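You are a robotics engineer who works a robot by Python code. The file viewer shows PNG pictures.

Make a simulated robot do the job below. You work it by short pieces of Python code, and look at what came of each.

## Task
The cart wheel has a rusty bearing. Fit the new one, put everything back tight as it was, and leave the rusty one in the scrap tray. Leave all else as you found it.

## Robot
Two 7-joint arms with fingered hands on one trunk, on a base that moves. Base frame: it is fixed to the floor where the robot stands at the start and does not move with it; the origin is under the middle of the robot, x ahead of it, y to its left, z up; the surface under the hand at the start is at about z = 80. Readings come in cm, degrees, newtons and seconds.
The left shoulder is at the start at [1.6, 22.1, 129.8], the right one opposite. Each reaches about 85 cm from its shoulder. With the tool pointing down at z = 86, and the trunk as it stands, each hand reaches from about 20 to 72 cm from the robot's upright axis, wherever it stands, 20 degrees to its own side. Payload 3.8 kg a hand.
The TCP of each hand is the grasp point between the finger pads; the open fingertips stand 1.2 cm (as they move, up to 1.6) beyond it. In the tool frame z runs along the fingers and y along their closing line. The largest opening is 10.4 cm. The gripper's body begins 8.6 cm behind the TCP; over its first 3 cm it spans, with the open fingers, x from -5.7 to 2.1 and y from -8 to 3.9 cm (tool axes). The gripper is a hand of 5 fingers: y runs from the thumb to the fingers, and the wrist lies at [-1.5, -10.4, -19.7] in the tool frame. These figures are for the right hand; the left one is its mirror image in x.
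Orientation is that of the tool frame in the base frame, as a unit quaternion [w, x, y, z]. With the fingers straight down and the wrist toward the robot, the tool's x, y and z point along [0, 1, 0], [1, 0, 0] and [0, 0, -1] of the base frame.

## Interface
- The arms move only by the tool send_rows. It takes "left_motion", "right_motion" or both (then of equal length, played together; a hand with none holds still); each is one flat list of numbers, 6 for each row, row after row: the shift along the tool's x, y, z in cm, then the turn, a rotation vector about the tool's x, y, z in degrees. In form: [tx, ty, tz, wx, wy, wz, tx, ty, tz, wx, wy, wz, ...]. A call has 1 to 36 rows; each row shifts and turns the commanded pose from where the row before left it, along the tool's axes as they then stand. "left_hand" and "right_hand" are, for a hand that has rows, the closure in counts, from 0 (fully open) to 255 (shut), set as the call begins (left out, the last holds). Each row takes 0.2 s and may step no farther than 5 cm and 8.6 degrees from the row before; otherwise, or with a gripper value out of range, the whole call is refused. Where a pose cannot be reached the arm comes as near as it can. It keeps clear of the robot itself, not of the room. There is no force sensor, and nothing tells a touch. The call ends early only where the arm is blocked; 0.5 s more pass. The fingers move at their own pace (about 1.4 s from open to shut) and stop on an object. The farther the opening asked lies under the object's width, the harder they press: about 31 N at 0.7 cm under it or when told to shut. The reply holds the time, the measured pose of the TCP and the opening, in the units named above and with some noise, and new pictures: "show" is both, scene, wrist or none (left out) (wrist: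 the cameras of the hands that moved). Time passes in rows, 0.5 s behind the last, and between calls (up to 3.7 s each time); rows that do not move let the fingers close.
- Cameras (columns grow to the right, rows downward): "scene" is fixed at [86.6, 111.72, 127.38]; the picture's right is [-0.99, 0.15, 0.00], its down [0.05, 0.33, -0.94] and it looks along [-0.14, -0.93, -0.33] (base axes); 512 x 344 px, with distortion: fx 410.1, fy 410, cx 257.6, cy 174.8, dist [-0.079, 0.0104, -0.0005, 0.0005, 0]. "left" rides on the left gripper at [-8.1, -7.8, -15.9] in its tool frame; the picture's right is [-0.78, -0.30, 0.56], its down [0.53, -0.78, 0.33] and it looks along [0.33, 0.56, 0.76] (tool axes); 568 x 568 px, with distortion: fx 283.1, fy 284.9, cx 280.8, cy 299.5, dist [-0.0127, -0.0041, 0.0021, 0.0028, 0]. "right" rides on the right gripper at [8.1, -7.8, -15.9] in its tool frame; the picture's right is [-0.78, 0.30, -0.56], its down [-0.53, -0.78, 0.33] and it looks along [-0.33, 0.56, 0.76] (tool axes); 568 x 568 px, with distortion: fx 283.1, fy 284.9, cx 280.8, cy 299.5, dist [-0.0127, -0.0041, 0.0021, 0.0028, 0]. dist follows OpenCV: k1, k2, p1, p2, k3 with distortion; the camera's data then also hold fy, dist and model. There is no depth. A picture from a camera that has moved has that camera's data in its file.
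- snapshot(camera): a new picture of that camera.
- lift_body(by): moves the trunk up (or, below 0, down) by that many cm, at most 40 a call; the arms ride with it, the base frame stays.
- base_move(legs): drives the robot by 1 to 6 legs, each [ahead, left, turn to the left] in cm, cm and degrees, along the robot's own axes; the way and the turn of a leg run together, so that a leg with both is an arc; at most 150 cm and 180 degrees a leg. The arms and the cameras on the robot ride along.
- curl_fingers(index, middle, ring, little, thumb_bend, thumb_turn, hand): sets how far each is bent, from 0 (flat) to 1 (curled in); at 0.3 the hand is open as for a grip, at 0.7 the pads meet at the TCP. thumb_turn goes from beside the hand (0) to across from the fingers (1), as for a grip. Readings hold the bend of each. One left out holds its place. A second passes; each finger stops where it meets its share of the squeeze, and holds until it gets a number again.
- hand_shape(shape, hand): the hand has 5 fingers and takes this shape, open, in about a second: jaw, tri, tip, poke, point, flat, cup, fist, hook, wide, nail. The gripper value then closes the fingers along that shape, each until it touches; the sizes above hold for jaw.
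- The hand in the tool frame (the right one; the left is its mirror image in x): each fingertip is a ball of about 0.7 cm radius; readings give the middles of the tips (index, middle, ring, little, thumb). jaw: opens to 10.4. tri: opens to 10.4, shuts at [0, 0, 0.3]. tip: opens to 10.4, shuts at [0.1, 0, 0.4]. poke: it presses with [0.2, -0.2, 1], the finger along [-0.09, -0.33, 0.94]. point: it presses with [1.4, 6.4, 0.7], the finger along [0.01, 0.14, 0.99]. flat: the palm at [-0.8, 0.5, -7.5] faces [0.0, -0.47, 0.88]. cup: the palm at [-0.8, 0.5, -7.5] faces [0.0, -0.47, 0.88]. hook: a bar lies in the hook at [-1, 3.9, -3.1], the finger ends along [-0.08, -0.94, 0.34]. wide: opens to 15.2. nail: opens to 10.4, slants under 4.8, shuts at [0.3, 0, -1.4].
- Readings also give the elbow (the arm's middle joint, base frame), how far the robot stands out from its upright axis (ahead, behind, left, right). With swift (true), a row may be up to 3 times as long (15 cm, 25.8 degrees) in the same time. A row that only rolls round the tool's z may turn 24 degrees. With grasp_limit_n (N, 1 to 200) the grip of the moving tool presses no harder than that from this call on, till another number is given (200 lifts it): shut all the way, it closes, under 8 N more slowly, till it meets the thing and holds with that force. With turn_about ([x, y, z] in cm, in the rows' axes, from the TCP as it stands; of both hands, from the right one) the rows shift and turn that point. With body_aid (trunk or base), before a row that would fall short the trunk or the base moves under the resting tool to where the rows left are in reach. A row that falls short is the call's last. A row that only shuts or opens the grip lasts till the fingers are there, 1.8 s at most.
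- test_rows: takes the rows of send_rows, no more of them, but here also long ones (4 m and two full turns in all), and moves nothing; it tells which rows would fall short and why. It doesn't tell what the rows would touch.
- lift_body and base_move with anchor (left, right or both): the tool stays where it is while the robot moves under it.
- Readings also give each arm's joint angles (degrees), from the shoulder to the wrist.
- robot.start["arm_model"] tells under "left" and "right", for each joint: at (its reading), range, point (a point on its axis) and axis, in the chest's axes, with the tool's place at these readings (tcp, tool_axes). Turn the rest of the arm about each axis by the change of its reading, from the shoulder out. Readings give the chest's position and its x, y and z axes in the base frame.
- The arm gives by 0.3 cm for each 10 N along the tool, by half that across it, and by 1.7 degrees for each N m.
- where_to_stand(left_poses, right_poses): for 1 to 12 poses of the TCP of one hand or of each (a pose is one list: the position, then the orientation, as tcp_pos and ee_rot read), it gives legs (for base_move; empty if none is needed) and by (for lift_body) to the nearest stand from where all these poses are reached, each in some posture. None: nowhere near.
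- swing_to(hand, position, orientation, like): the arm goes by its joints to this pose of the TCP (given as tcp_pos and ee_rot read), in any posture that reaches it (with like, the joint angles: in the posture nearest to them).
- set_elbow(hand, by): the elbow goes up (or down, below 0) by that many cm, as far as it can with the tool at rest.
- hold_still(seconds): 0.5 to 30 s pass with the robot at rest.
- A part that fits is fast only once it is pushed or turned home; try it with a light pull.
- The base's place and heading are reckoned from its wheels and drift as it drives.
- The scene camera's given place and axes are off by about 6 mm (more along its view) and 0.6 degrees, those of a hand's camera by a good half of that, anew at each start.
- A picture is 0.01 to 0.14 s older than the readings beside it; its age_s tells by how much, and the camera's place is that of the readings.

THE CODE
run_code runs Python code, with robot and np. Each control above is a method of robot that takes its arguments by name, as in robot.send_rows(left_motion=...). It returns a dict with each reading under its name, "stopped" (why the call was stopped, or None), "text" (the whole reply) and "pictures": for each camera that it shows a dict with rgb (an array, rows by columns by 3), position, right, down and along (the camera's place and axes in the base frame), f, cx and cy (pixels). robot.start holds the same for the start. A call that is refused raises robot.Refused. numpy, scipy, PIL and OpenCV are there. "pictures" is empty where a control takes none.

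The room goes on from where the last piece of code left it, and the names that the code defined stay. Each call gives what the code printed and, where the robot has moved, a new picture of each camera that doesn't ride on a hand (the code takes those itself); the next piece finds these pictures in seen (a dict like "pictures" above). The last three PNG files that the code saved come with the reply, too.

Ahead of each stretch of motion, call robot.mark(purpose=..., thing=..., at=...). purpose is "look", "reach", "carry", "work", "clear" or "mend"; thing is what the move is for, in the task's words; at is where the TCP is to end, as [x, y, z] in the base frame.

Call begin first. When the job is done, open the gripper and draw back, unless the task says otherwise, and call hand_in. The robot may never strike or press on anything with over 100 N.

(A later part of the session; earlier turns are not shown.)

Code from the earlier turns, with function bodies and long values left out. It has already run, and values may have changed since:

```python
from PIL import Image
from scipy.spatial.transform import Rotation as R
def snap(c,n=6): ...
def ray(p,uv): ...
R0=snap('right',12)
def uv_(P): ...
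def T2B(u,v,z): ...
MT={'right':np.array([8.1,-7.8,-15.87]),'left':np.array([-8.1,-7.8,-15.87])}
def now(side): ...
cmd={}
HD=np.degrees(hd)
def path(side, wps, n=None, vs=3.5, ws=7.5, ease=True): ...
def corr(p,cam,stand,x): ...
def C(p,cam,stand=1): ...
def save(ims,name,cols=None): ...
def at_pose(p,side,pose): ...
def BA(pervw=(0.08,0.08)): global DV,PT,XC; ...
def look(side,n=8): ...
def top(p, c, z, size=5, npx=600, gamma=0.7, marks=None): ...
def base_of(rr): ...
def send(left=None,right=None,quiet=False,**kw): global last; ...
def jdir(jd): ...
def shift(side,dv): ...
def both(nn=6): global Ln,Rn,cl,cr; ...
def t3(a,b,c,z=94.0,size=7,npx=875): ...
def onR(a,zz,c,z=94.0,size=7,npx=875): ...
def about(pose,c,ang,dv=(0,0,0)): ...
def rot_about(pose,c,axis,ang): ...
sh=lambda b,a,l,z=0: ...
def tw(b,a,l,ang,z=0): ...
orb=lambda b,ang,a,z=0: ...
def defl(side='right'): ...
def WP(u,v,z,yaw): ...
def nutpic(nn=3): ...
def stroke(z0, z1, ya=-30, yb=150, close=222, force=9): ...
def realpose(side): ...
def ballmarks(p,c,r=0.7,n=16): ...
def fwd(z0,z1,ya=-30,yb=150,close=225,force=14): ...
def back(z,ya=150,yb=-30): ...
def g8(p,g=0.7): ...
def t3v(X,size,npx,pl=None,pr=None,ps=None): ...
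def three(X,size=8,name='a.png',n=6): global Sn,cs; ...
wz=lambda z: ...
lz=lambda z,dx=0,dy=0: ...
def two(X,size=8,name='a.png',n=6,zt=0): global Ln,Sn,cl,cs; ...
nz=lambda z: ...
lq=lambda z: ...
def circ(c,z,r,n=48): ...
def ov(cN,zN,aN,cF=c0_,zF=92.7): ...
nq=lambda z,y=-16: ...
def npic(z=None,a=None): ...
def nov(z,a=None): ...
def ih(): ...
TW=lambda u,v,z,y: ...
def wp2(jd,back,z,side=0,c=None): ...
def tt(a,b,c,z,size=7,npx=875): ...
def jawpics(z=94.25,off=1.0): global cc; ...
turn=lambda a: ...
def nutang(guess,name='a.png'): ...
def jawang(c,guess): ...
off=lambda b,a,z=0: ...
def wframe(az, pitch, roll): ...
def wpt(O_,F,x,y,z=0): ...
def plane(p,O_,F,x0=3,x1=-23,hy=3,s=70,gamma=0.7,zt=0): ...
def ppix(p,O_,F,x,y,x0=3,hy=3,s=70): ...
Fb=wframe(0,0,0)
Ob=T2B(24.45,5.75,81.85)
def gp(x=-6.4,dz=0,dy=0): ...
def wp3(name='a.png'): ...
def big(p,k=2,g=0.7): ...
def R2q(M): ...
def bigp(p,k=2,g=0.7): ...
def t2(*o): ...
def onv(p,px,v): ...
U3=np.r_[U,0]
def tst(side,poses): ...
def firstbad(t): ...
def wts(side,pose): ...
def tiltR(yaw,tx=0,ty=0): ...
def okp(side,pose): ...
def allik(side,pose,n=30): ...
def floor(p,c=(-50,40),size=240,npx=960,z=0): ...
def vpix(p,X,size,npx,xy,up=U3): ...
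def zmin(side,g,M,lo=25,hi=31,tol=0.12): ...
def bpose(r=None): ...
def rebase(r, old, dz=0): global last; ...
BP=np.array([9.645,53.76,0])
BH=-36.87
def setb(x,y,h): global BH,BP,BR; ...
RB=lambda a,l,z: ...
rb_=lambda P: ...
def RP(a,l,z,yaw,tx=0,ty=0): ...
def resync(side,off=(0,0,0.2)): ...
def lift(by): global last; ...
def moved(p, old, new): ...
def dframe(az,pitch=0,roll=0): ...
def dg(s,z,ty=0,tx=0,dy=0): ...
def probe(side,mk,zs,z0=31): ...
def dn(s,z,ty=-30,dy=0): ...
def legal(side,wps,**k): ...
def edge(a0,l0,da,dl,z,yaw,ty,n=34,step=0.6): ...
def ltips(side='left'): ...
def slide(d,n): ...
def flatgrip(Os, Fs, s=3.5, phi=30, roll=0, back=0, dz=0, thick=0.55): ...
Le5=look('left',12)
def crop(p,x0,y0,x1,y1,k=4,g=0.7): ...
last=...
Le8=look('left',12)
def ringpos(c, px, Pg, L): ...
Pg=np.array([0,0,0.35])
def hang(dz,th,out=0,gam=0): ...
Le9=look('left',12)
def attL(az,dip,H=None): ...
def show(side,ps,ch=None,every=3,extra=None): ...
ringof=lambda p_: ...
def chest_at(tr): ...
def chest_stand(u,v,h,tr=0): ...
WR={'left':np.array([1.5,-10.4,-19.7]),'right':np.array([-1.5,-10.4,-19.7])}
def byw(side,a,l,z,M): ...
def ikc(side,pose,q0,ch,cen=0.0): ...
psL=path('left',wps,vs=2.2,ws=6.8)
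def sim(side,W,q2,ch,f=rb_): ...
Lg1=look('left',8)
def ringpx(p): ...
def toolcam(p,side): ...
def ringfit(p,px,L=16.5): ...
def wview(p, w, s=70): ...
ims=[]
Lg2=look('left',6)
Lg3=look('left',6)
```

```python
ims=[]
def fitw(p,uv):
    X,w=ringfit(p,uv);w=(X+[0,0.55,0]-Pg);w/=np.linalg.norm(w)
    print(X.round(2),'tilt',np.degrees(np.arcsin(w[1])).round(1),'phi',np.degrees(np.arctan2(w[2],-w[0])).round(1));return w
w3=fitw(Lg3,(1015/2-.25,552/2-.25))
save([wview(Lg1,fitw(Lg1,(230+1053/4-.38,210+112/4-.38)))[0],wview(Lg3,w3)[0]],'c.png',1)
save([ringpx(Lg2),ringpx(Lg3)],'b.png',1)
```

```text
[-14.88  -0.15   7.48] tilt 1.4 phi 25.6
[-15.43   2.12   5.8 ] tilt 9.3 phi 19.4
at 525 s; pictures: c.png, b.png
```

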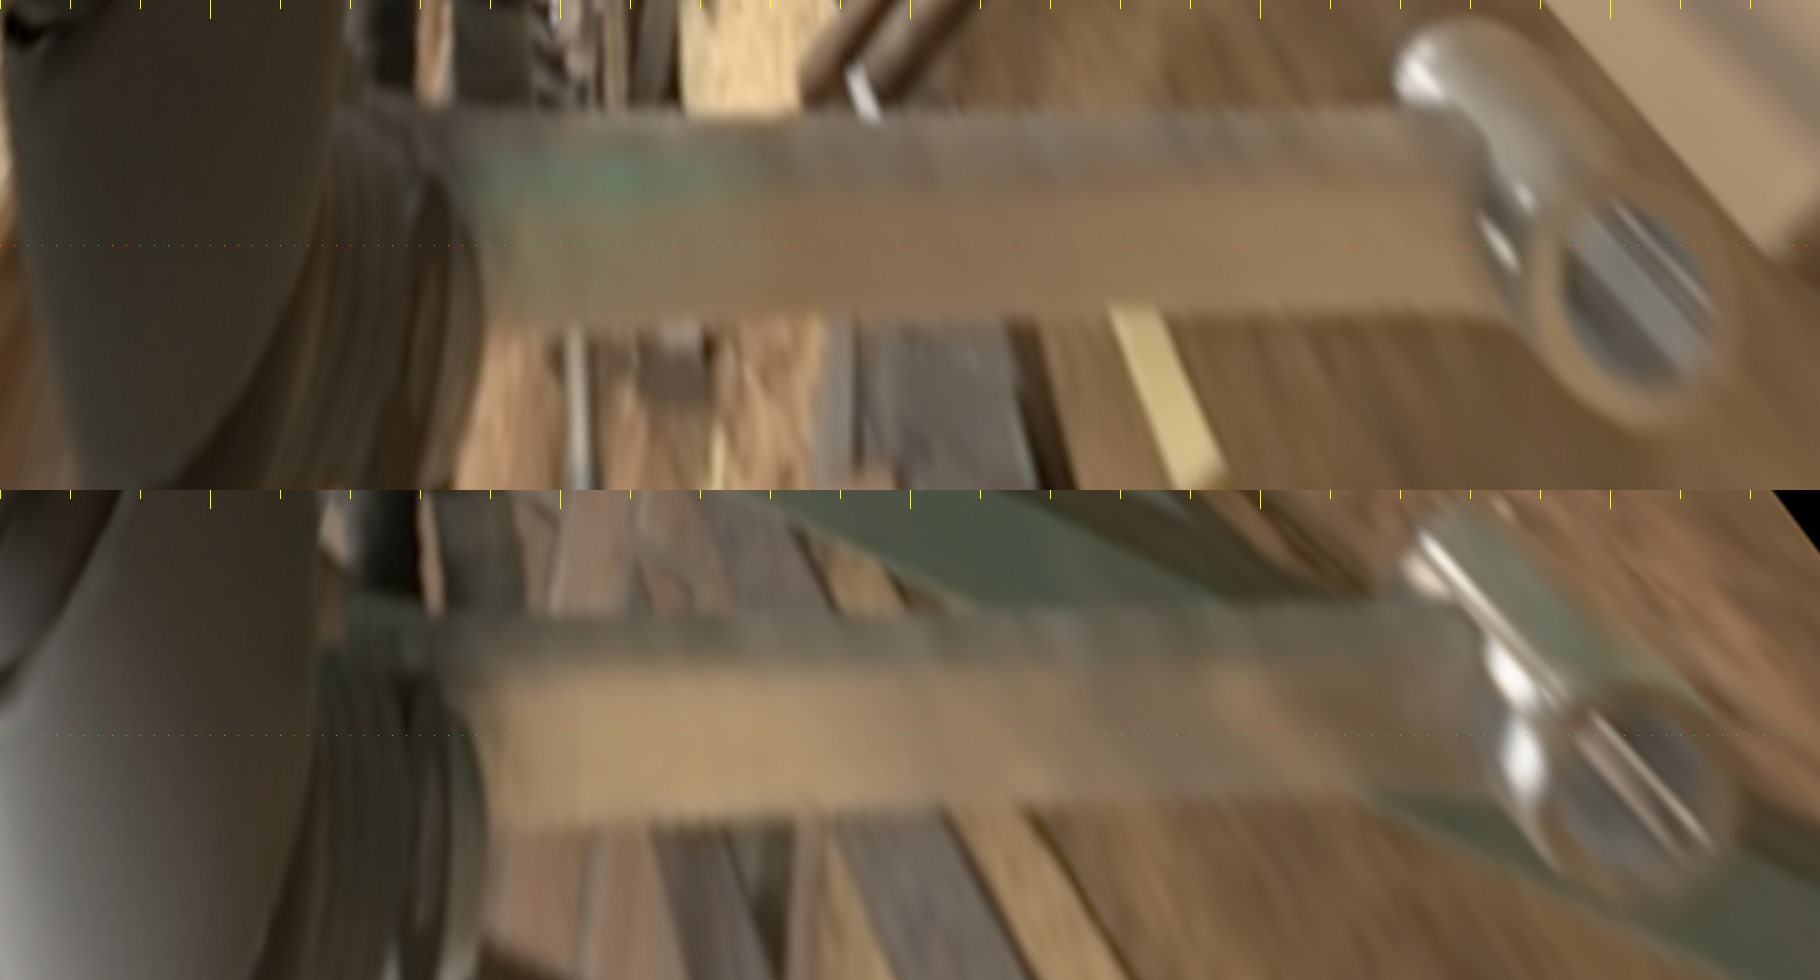

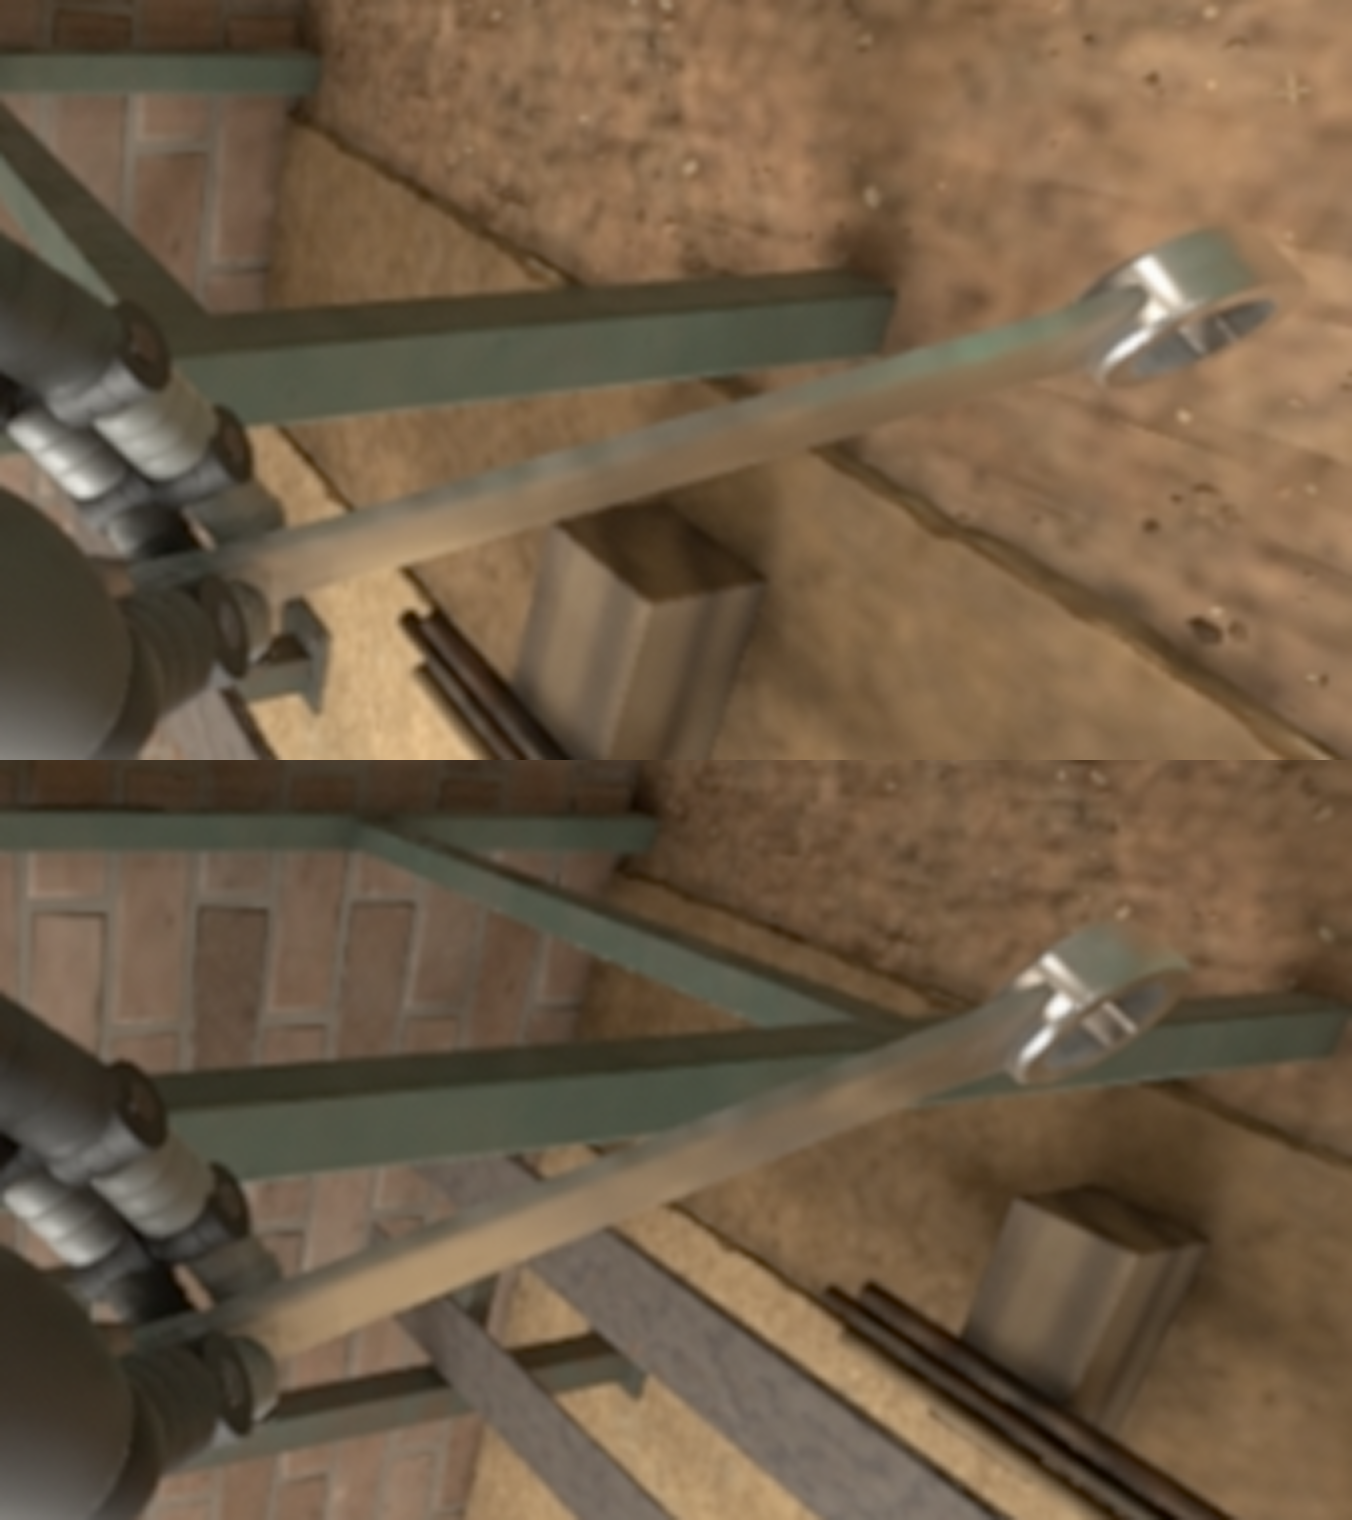

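```python
b=(RB(45,5,104),attL(20,40))
psL=path('left',[byw('left',27,27,100,attL(48,42)),b],vs=3,ws=6.8);print(len(psL),tst('left',psL)[:200])
show('left',psL,every=4,extra=lambda p_:(ringof(p_),rb_(p_[0]).round(0)))
psR=path('right',[RP(17,-37,74,15)],n=len(psL));print(tst('right',psR)[:200]);show('right',psR,every=40)
# the drive
tu=np.array([-26.3,23.0]);hh=-20
d=rb_(T2B(tu[0],tu[1],0));turn=hh+HD-BH;print(d,turn)
ch=chest_stand(tu[0],tu[1],hh);M=R.from_euler('z',hh+HD,degrees=True).as_matrix()
a=(T2B(tu[0],tu[1],0)+M@rb_(b[0]),M@BR.T@b[1]);print(uv_(a[0]),uv_(T2B(tu[0],tu[1],0)+M@ringof(b)))
```

```text
19 every row is in reach
0 [-14.  64. -40.  98. -40. -37.  61.] 0.0 wrist [20. 37. 91.] elbow [  0.  48. 115.] (array([31.3, 34.6, 60.9]), array([34., 43., 75.]))
4 [ -4.  64. -44. 108. -29. -41.  40.] 0.0 wrist [24. 31. 96.] elbow [  2.  48. 115.] (array([36.4, 28.1, 66.6]), array([40., 35., 81.]))
8 [  9.  61. -48. 115. -16. -44.  20.] 0.0 wrist [ 28.  26. 102.] elbow [  6.  47. 114.] (array([40.9, 22. , 72.9]), array([45., 28., 88.]))
12 [ 21.  56. -52. 123.  -3. -50.   4.] 0.0 wrist [ 30.  20. 109.] elbow [  9.  45. 113.] (array([41.9, 13.9, 79.6]), array([47., 19., 95.]))
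16 [ 32.  46. -57. 129.   6. -61.  -9.] 0.0 wrist [ 29.  12. 116.] elbow [ 14.  42. 111.] (array([40. ,  4.7, 86.6]), array([ 46.,   8., 102.]))
18 [ 35.  42. -58. 131.   8. -65. -12.] 0.0 wrist [ 28.  10. 118.] elbow [ 16.  40. 111.] (array([39.1,  1.6, 88.9]), array([ 45.,   5., 104.]))
every row is in reach
0 [ 23.  87. -70. 118.  35. -16.  34.] 0.0 wrist [ 24. -37. 104.] elbow [  4. -51. 126.] 
18 [  2.  86. -81. 109. -67. -29. 137.] 0.0 wrist [  7. -41.  94.] elbow [  2. -51. 125.] 
[24.63517491 -0.69733091  0.        ] -17.43
[[ 17.69626865  12.30755665 104.        ]] [[10.9892137  11.13052059 88.9       ]]
at 525 s; pictures: scene
```

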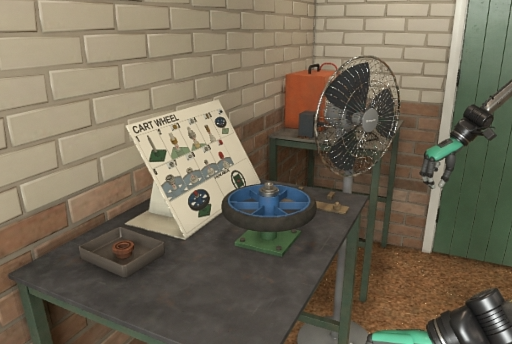

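```python
def drive(tgt_xy,head,show=True):
    # one arc to the place tgt_xy (base frame) with this heading
    global last
    d=rb_(np.r_[tgt_xy[:2],0])[:2];turn=(head-BH+180)%360-180;a=np.radians(turn)
    k=1 if abs(a)<1e-6 else (a/2)/np.sin(a/2);c,s=np.cos(-a/2),np.sin(-a/2)
    leg=[float(k*(c*d[0]-s*d[1])),float(k*(s*d[0]+c*d[1])),float(turn)]
    r=robot.base_move(legs=[leg]);last=r
    print(np.round(leg,1),[l for l in r['text'].split('\n') if not l.startswith(('left_','right_'))],r['stopped'])
    ay=np.array(r['chest axes'])[1];x,y,h=r['robot x, y, heading'];setb(x,y,np.degrees(np.arctan2(-ay[0],ay[1])))
    for s_ in cmd: resync(s_)
    print('stand',uv_(BP).round(1),round(BH-HD,1))
robot.mark(purpose='carry',thing='wrench',at=[float(x) for x in T2B(17.7,12.3,104)])
send(left=psL,right=psR,quiet=True)
Lg4=look('left',4);print(last['left_fingertips'],last['right_joint angles'],rb_(last['right_elbow']).round(0))
drive(T2B(tu[0],tu[1],0),hh+HD)
Lg5=look('left',8);print(last['left_fingertips'])
Image.fromarray(bigp(Lg5)).save('a.png');save([ringpx(Lg4),ringpx(Lg5)],'b.png',1)
```

```text
[[-0.73, 0.56, 0.35], [0.97, 0.61, 0.3], [2.54, -0.4, -6.6], [3.68, -0.56, -6.98], [0.08, -0.84, 0.33]] [2.9, 86.9, -82.3, 109.4, -67.3, -28.9, 137.3] [  2. -51. 125.]
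[ 24.6   3.1 -17.4] ['time_s: 531.8', 'trunk travel left (down, up): [-36.6, 9.0]', 'robot x, y, heading: [28.89, 38.7, -54.7]', 'stands out: [47.4, 37.4, 46.0, 57.3]', 'chest position: [27.23, 40.62, 129.52]', 'chest axes: [[0.5793, -0.8148, -0.0214], [0.815, 0.5795, 0.0002], [0.0123, -0.0175, 0.9998]]'] None
stand [[-26.5  23.2   0. ]] -20.3
[[-0.73, 0.56, 0.35], [0.97, 0.61, 0.3], [2.54, -0.4, -6.6], [3.68, -0.56, -6.98], [0.05, -0.74, 0.34]]
at 532 s; pictures: scene, a.png, b.png
```

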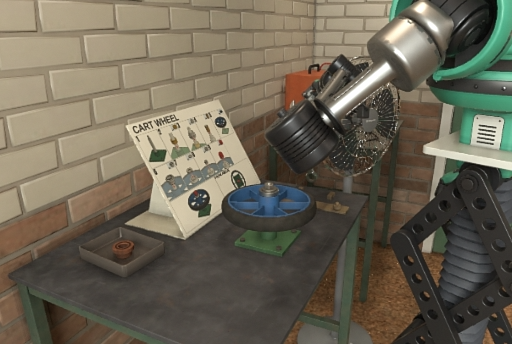

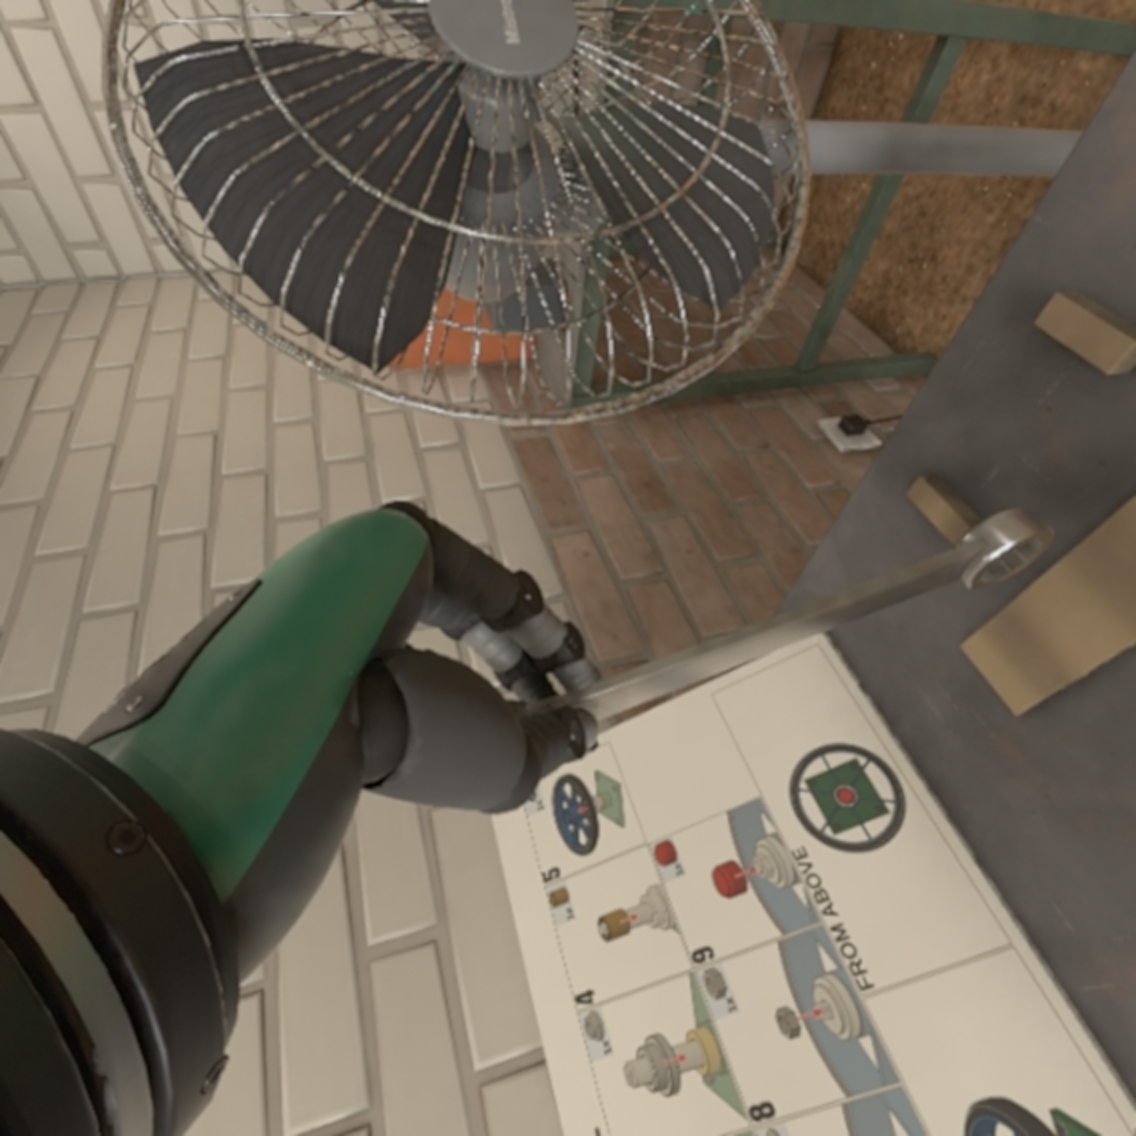

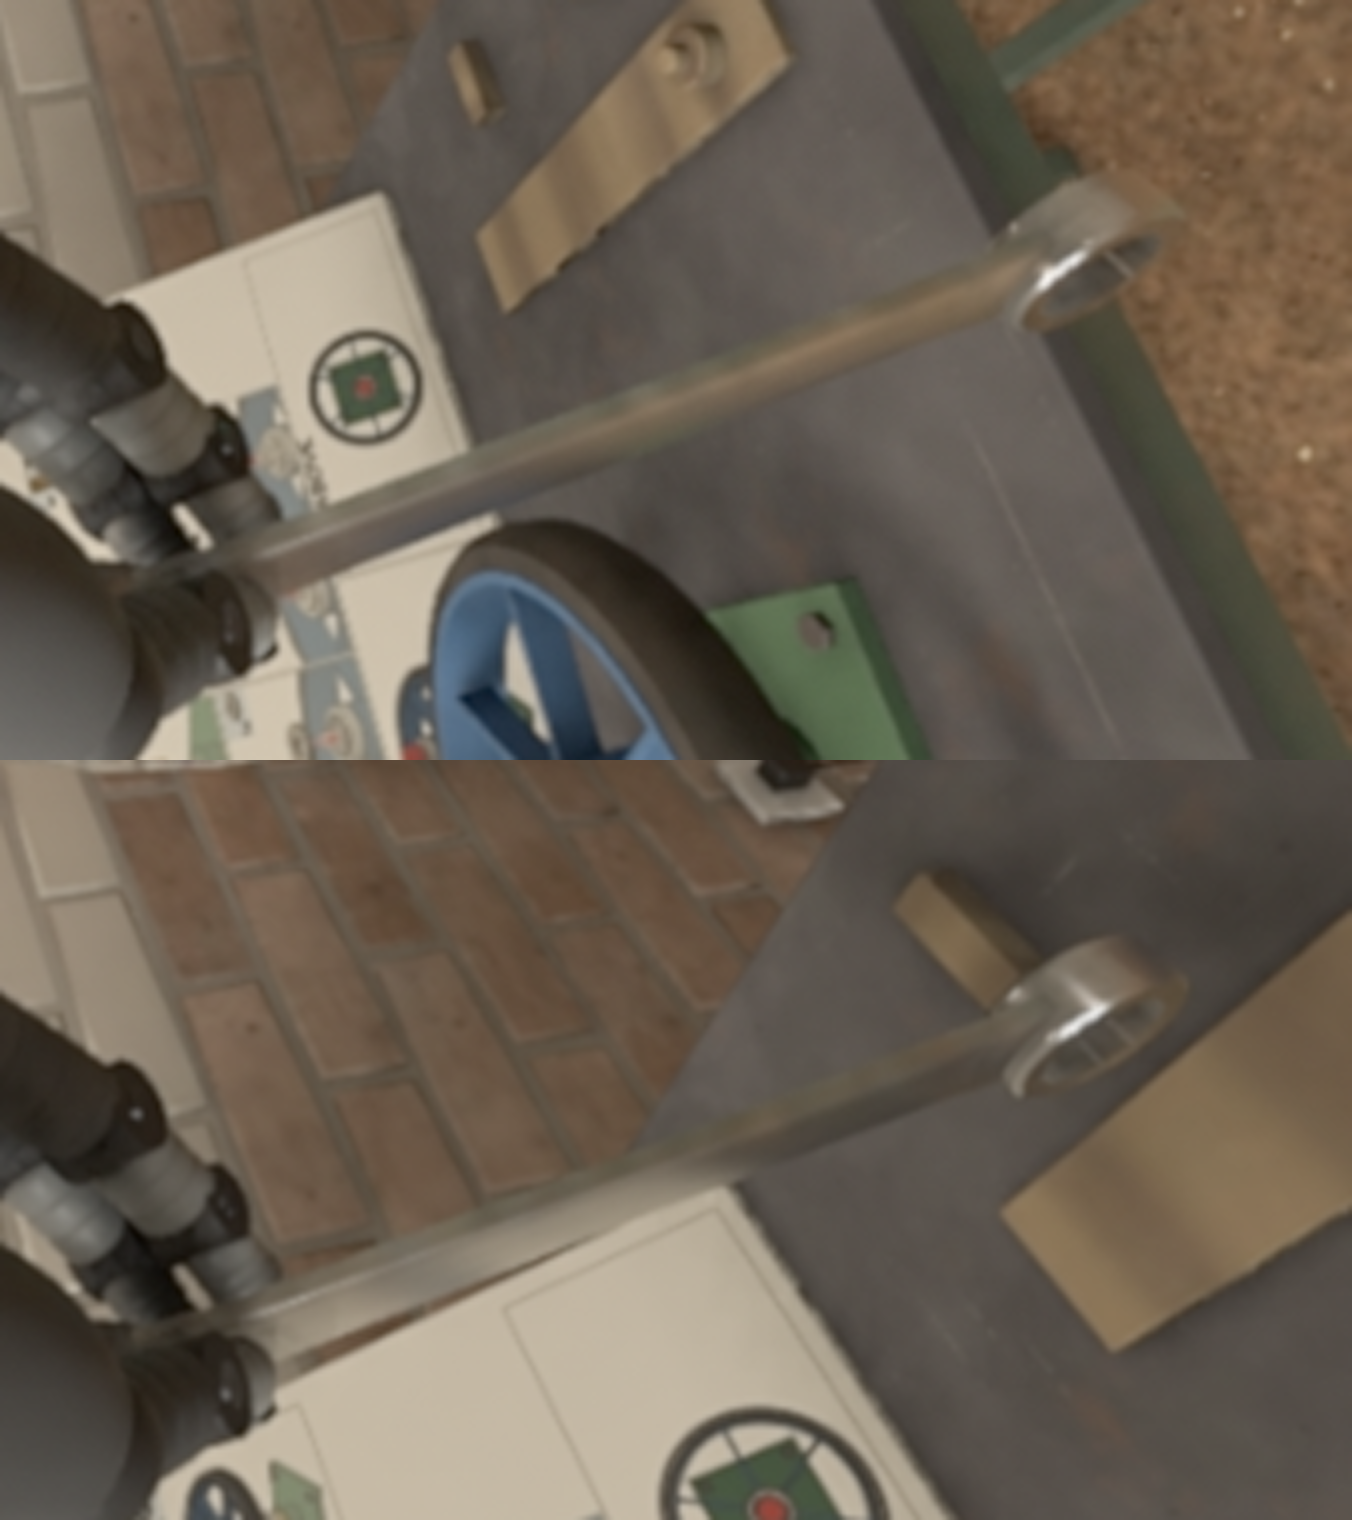

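```python
cg5=C(Lg5,'left');cg4=C(Lg4,'left')
R0f=dict(R0);R0f['rgbf']=R0.get('rgbf',R0['rgb'].astype(float));cR0=C(R0f,'right',0)
cc=T2B(15,8,0)
save([top(cg5,cc,81.0,30,900),top(cR0,cc,81.0,30,900)],'a.png')
w5=fitw(Lg5,(230+1103/4-.38,210+(1037-760)/4-.38))
save([wview(Lg5,w5)[0]],'b.png')
print(uv_(cg5['position']),uv_(Ob),Fb.round(3))
```

```text
[-14.74  -0.19   7.77] tilt 1.3 phi 26.7
[[ -0.24192539  20.16737875 108.3972238 ]] [[24.45  5.75 81.85]] [[ 0.826 -0.564  0.   ]
 [-0.564 -0.826  0.   ]
 [ 0.     0.    -1.   ]]
at 532 s; pictures: a.png, b.png
```

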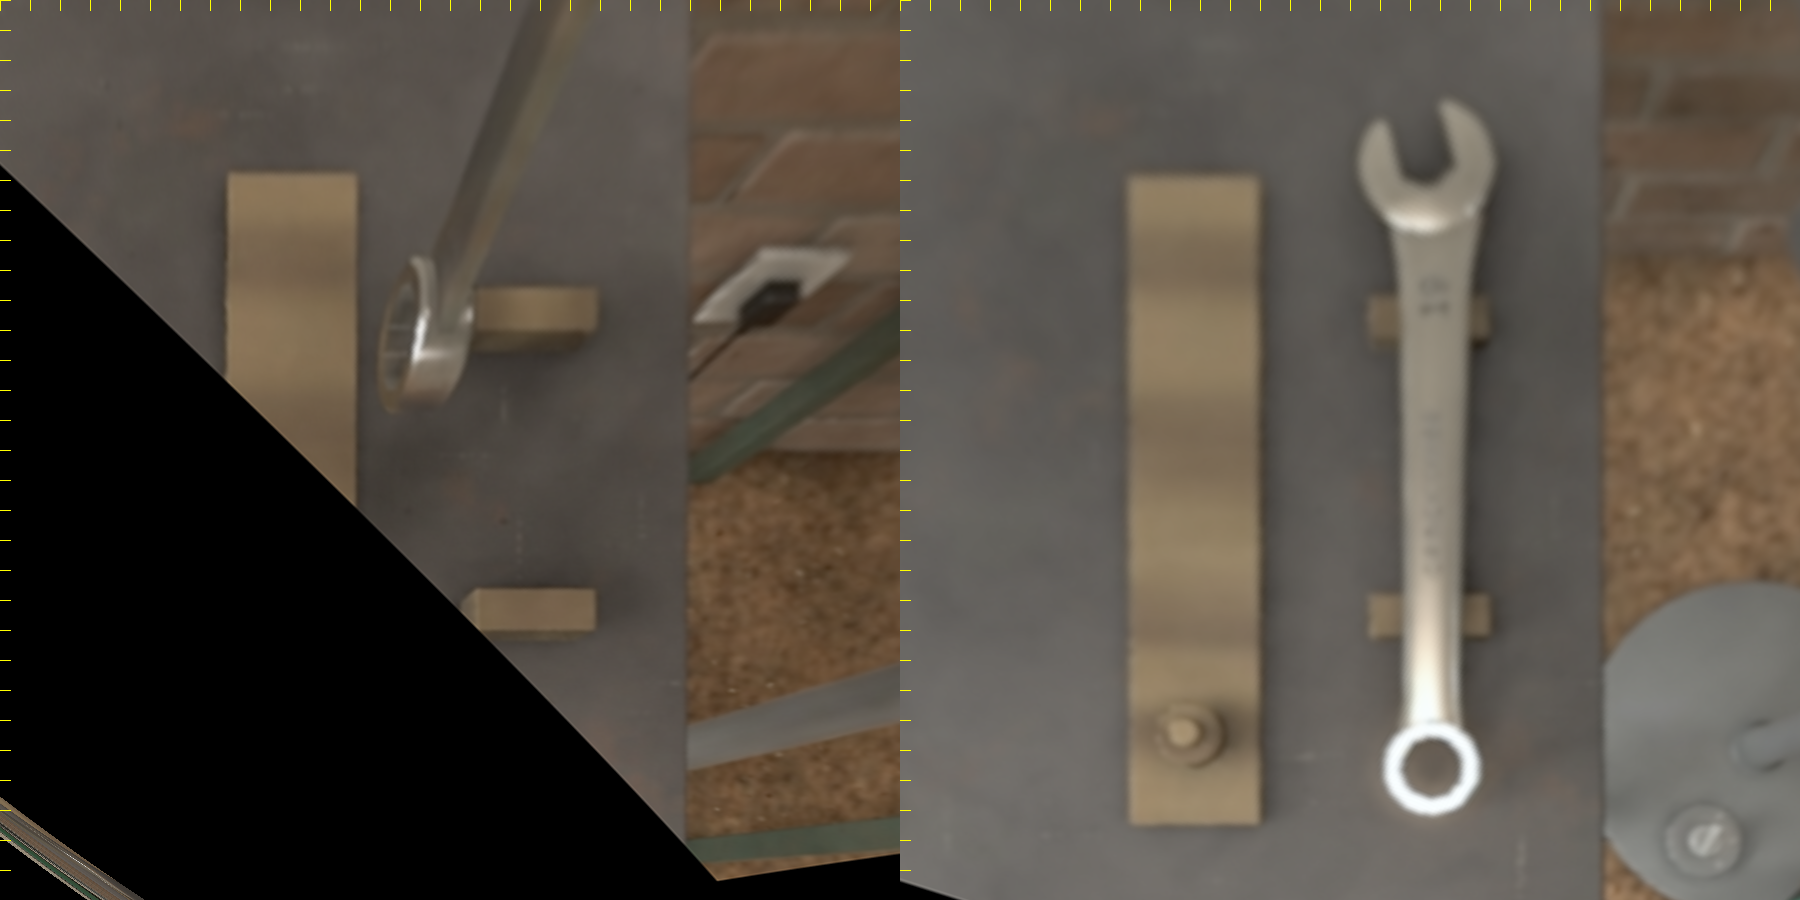

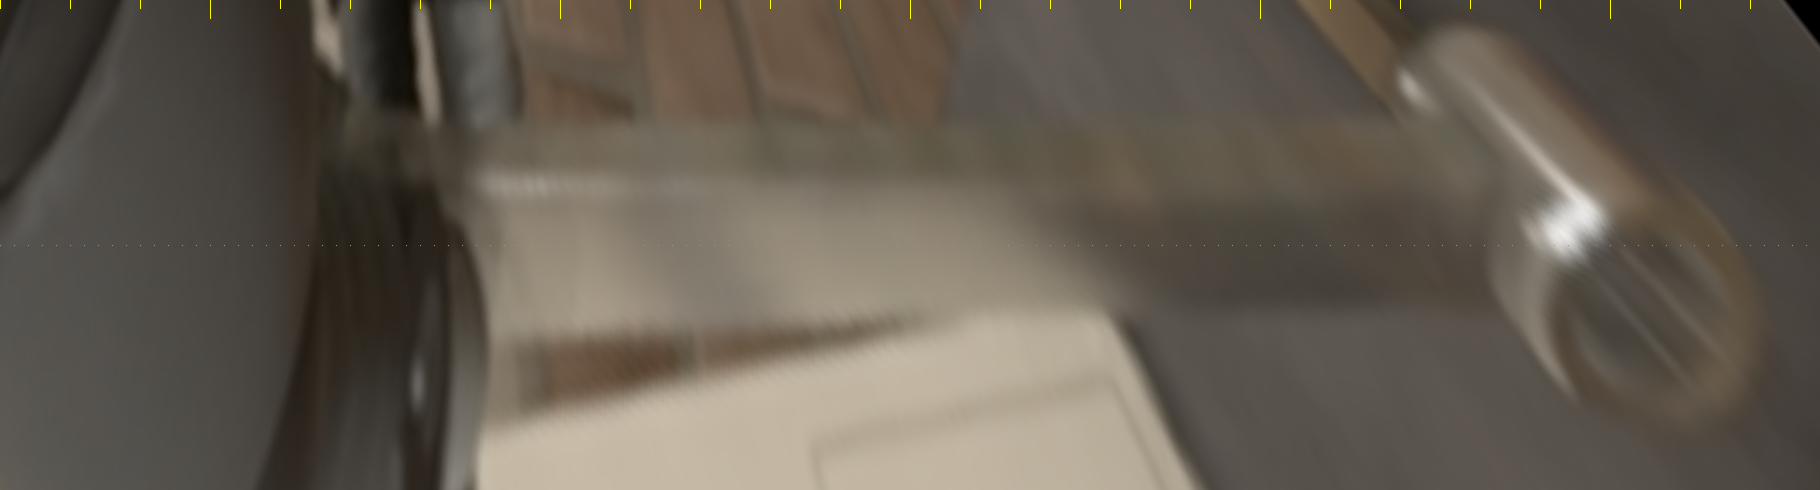

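```python
def lay(alpha,dip,roll=0,dz=0,ru=5.2,rv=4.5,zr=81.6):
    a=np.radians(alpha);P_=T2B(ru+16.5*np.cos(a),rv,zr+16.5*np.sin(a)+dz)
    M=R.from_rotvec(U3*np.radians(-roll)).as_matrix()@attL(0,dip,HD)
    return (P_-M@Pg,M)
fin=lay(0,105,25,zr=82.25);print('wrist',uv_(fin[0]+fin[1]@WR['left']),'cam',uv_(fin[0]+fin[1]@MT['left']))
ps1=path('left',[lay(40,75,dz=10.5)],vs=2.5,ws=6);print(len(ps1),tst('left',ps1))
ringb=lambda p_,w=w5:uv_(p_[0]+p_[1]@(Pg+16.5*w))[0].round(1)
print([ringb(p_) for p_ in ps1])
q=np.array(last['left_joint angles'])
for p_ in ps1: q,pts,e=ikc('left',p_,q,base_of(last))
print(q.round(0),uv_(pts[3]).round(0))
for tr in (8,12):
    ch=chest_at(tr);q2=q.copy()
    sim('left',[lay(40,75,dz=10.5-tr),lay(40,77),lay(20,93),lay(0,105,0,zr=82.25),fin],q2,ch,uv_)
```

```text
wrist [[28.33821059 21.94629727 95.05520877]] cam [[18.07404572 19.07648638 95.05300357]]
8 every row is in reach
[array([13. , 11.4, 88.1]), array([11.8, 10.4, 88.3]), array([10.5,  9.2, 88.7]), array([ 9.2,  8. , 89.2]), array([ 8. ,  6.9, 89.8]), array([ 6.9,  5.7, 90.6]), array([ 6. ,  4.7, 91.3]), array([ 5.5,  4.1, 91.7])]
[ 46.  23. -50. 104.  47. -74. -17.] [[  5.  45. 111.]]
    [ 44.  23. -50. 102.  47. -72. -18.] 0.0 elbow [  5.  45. 102.] wrist [ 15.  15. 112.]
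    [ 46.  18. -46.  80.  63. -71. -30.] 0.0 elbow [  5.  42. 103.] wrist [ 23.  15. 107.]
    [ 48.  10. -44.  57.  72. -72. -42.] 0.0 elbow [  5.  38. 103.] wrist [ 28.  15. 101.]
    [ 36.  13. -30.  60.  89. -66. -66.] 0.0 elbow [ 2. 41. 99.] wrist [28. 22. 95.]
    [ 49.  23. -48. 108.  48. -78. -15.] 0.0 elbow [ 7. 44. 99.] wrist [ 15.  15. 112.]
    [ 49.  19. -44.  88.  62. -77. -25.] 0.0 elbow [ 7. 42. 99.] wrist [ 23.  15. 107.]
    [ 50.  14. -42.  69.  70. -77. -34.] 0.0 elbow [ 7. 40. 99.] wrist [ 28.  15. 101.]
    [ 37.  16. -29.  73.  86. -68. -56.] 0.0 elbow [ 3. 43. 94.] wrist [28. 22. 95.]
at 532 s; pictures: scene
```

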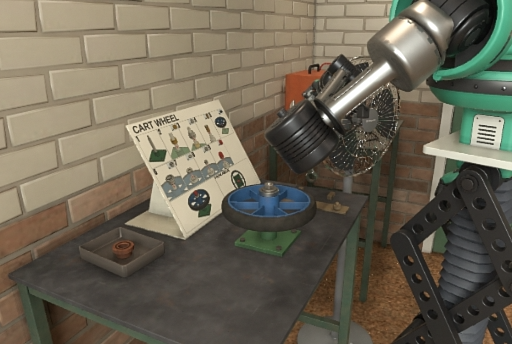

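```python
ps1=path('left',[lay(40,75,dz=8.5)],vs=2.5,ws=6);print(tst('left',ps1))
robot.mark(purpose='carry',thing='wrench',at=[float(x) for x in lay(0,105,0,zr=82.25)[0]])
send(left=ps1);print('elbow',uv_(last['left_elbow']).round(0))
if last['left_elbow'][2]<120:
    last=robot.set_elbow(hand='left',by=float(min(14,123-last['left_elbow'][2])));print(last['stopped'],'elbow',uv_(last['left_elbow']).round(0),last['left_joint angles'])
lift(-6);print('elbow',uv_(last['left_elbow']).round(0),last['left_fingertips'])
Lg6=look('left',8);cg6=C(Lg6,'left')
Image.fromarray(bigp(Lg6)).save('a.png')
```

```text
every row is in reach
left t 533.9 cmd [ 54.9   -1.68 101.04] yaw -90.0 w 0.11 q [45.4, 23.0, -50.8, 102.3, 46.4, -71.4, -18.2] stop None
   read [ 0.12 -0.21  0.33] [ 0.04  0.3  -0.1 ] fk [ 0.18 -0.12  0.43] [-0.15  0.28 -0.1 ] cam [-0.04 -0.27  0.37] [-0.15  0.19 -0.21] chest [27.41, 40.81, 129.61]
   tips [[-0.73, 0.56, 0.35], [0.97, 0.61, 0.3], [2.54, -0.4, -6.6], [3.68, -0.56, -6.98], [0.05, -0.74, 0.34]]
elbow [[  5.  45. 111.]]
None elbow [[ 11.  48. 122.]] [74.2, 33.6, -84.8, 102.2, 61.2, -51.1, -1.6]
['time_s: 536.8', 'trunk travel left (down, up): [-30.6, 15.0]', 'robot x, y, heading: [28.89, 38.71, -54.7]', 'stands out: [52.9, 37.4, 41.8, 57.4]', 'chest position: [27.94, 39.83, 123.4]', 'chest axes: [[0.5787, -0.8132, -0.0615], [0.8148, 0.5798, 0.0], [0.0356, -0.0501, 0.9981]]'] None
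left [-0.   0.1 -6.3] [48.2 -2.2 95. ] [59.2, 30.6, -65.2, 104.9, 52.9, -63.8, -8.5] elbow [ 25.  34. 109.]
right [ 0.  -0.1 -6.1] [ 16.8 -37.3  68.1] [-14.0, 87.6, -64.5, 110.5, -68.9, -29.9, 137.9] elbow [  2. -51. 119.]
elbow [[  9.  47. 109.]] [[-0.71, 0.66, 0.26], [1.13, 0.68, 0.39], [2.54, -0.4, -6.6], [3.68, -0.56, -6.98], [0.05, -0.81, 0.23]]
at 537 s; pictures: scene, a.png
```

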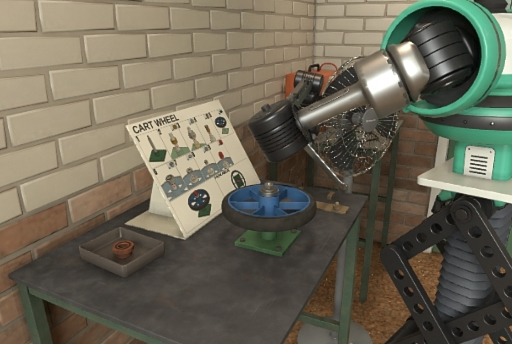

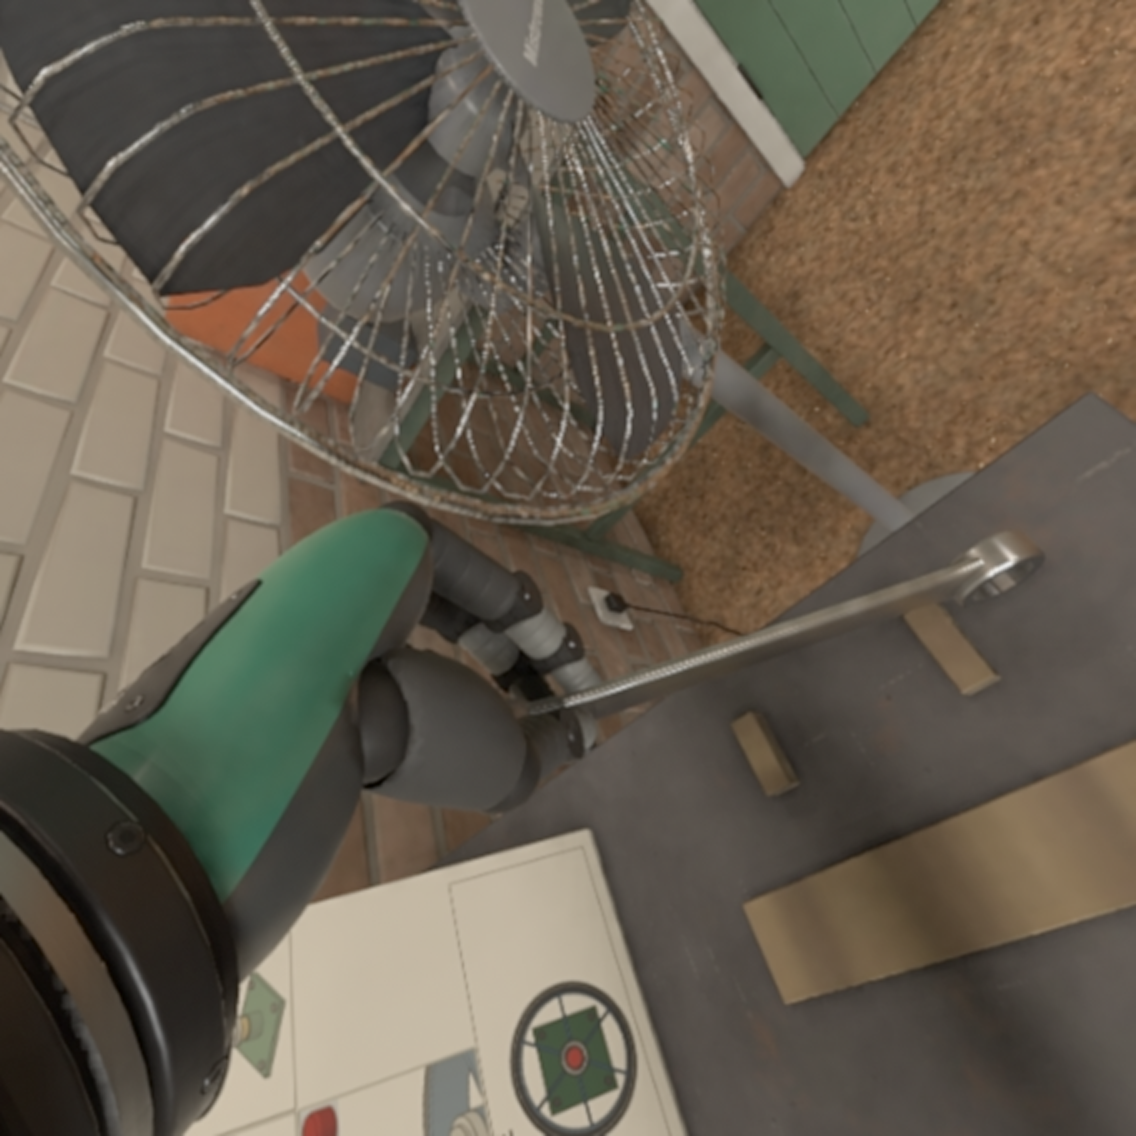

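```python
w6=fitw(Lg6,(1003/2-.25,577/2-.25))
pa=now('left');print('ring',ringb(pa,w6),'pinch',uv_(pa[0]+pa[1]@Pg))
save([wview(Lg6,w6)[0]],'b.png')
save([top(cg6,T2B(15,8,0),81.3,24,800)],'c.png')
ps2=path('left',[lay(38,80,dz=-0.1),lay(25,91,dz=-0.1),lay(12,100,dz=0.1)],vs=1.5,ws=5);print(len(ps2),tst('left',ps2))
q=np.array(last['left_joint angles'])
sim('left',[cmd['left'],lay(38,80),lay(12,100),lay(0,105,0,zr=82.25),fin],q,base_of(last),uv_)
```

```text
[-14.32  -0.4    8.53] tilt 0.5 phi 29.7
ring [ 6.3  4.3 83.3] pinch [[18.02083624  4.43922594 94.88826481]]
9 every row is in reach
    [ 57.  30. -65. 100.  57. -61. -12.] 0.0 elbow [  8.  47. 108.] wrist [ 16.  15. 112.]
    [ 55.  20. -60.  69.  81. -62. -34.] 0.0 elbow [  8.  42. 107.] wrist [ 26.  15. 105.]
    [ 55.  16. -59.  57.  85. -64. -41.] 0.0 elbow [  7.  40. 107.] wrist [ 28.  15. 101.]
    [ 42.  18. -44.  59. 103. -58. -69.] 0.0 elbow [  4.  43. 102.] wrist [28. 22. 95.]
at 537 s; pictures: scene, b.png, c.png
```

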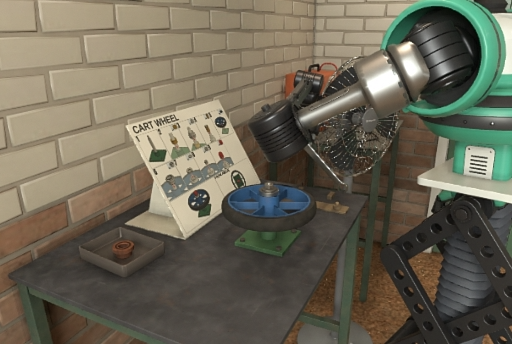

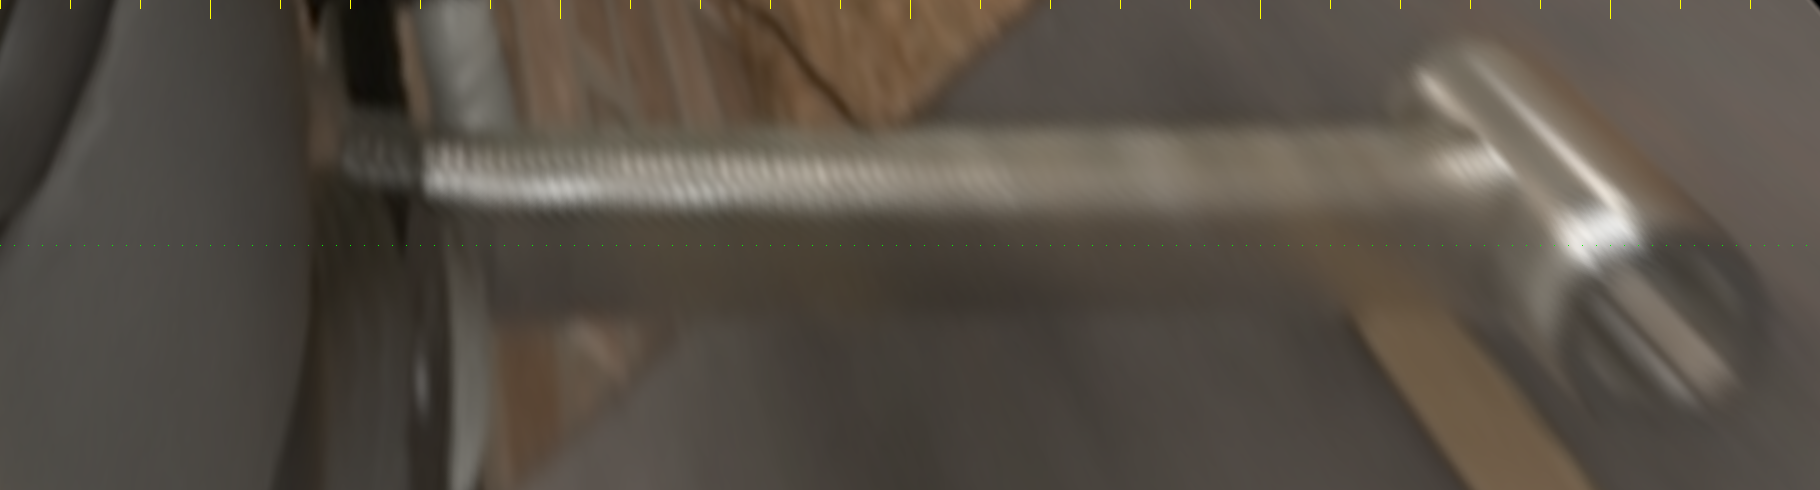

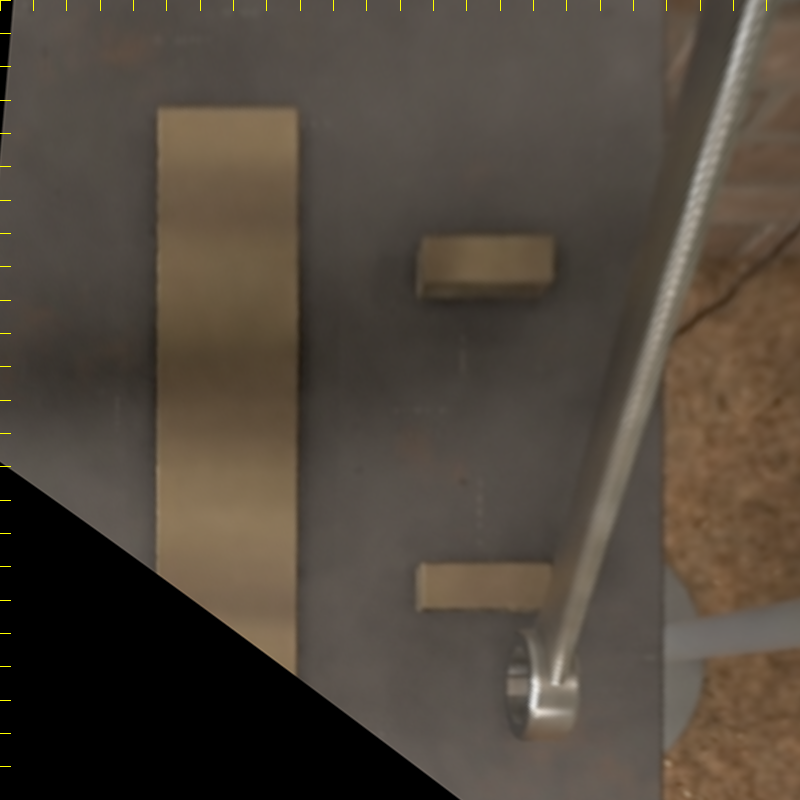

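```python
import inspect
Lh0=look('left',6);Sh0=snap('scene',6)
from PIL import Image
Image.fromarray(Lh0['rgb']).resize((1136,1136),Image.LANCZOS).save('Lh0.png')
Image.fromarray(Sh0['rgb']).resize((1536,1032),Image.LANCZOS).save('Sh0.png')
print(last['text'])
```

```text
time_s: 536.8
left_tcp_pos: [55.08, -1.72, 95.18]
left_ee_rot: [0.037, 0.948, -0.292, 0.124]
left_grip_width: 0.07
left_shape: tri
left_bend: [0.7, 0.7, 1.0, 1.0, 0.7, 1.0]
left_fingertips: [[-0.71, 0.66, 0.26], [1.13, 0.68, 0.39], [2.54, -0.4, -6.6], [3.68, -0.56, -6.98], [0.05, -0.81, 0.23]]
left_joint angles: [59.2, 30.6, -65.2, 104.9, 52.9, -63.8, -8.5]
left_elbow: [71.52, 38.15, 109.26]
right_tcp_pos: [8.23, 3.46, 68.31]
right_ee_rot: [0.002, 0.904, 0.428, 0.002]
right_grip_width: 1.34
right_shape: tri
right_bend: [0.65, 0.65, 0.95, 0.96, 0.65, 1.0]
right_fingertips: [[0.91, 1.3, 0.38], [-0.91, 1.3, 0.33], [-2.49, -0.7, -5.44], [-3.71, -0.76, -6.18], [0.06, -1.45, 0.3]]
right_joint angles: [-14.0, 87.6, -64.5, 110.5, -68.9, -29.9, 137.9]
right_elbow: [-11.71, 6.97, 119.25]
trunk travel left (down, up): [-30.6, 15.0]
robot x, y, heading: [28.89, 38.71, -54.7]
stands out: [52.9, 37.4, 41.8, 57.4]
chest position: [27.94, 39.83, 123.4]
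chest axes: [[0.5787, -0.8132, -0.0615], [0.8148, 0.5798, 0.0], [0.0356, -0.0501, 0.9981]]
at 537 s; pictures: Lh0.png, Sh0.png
```

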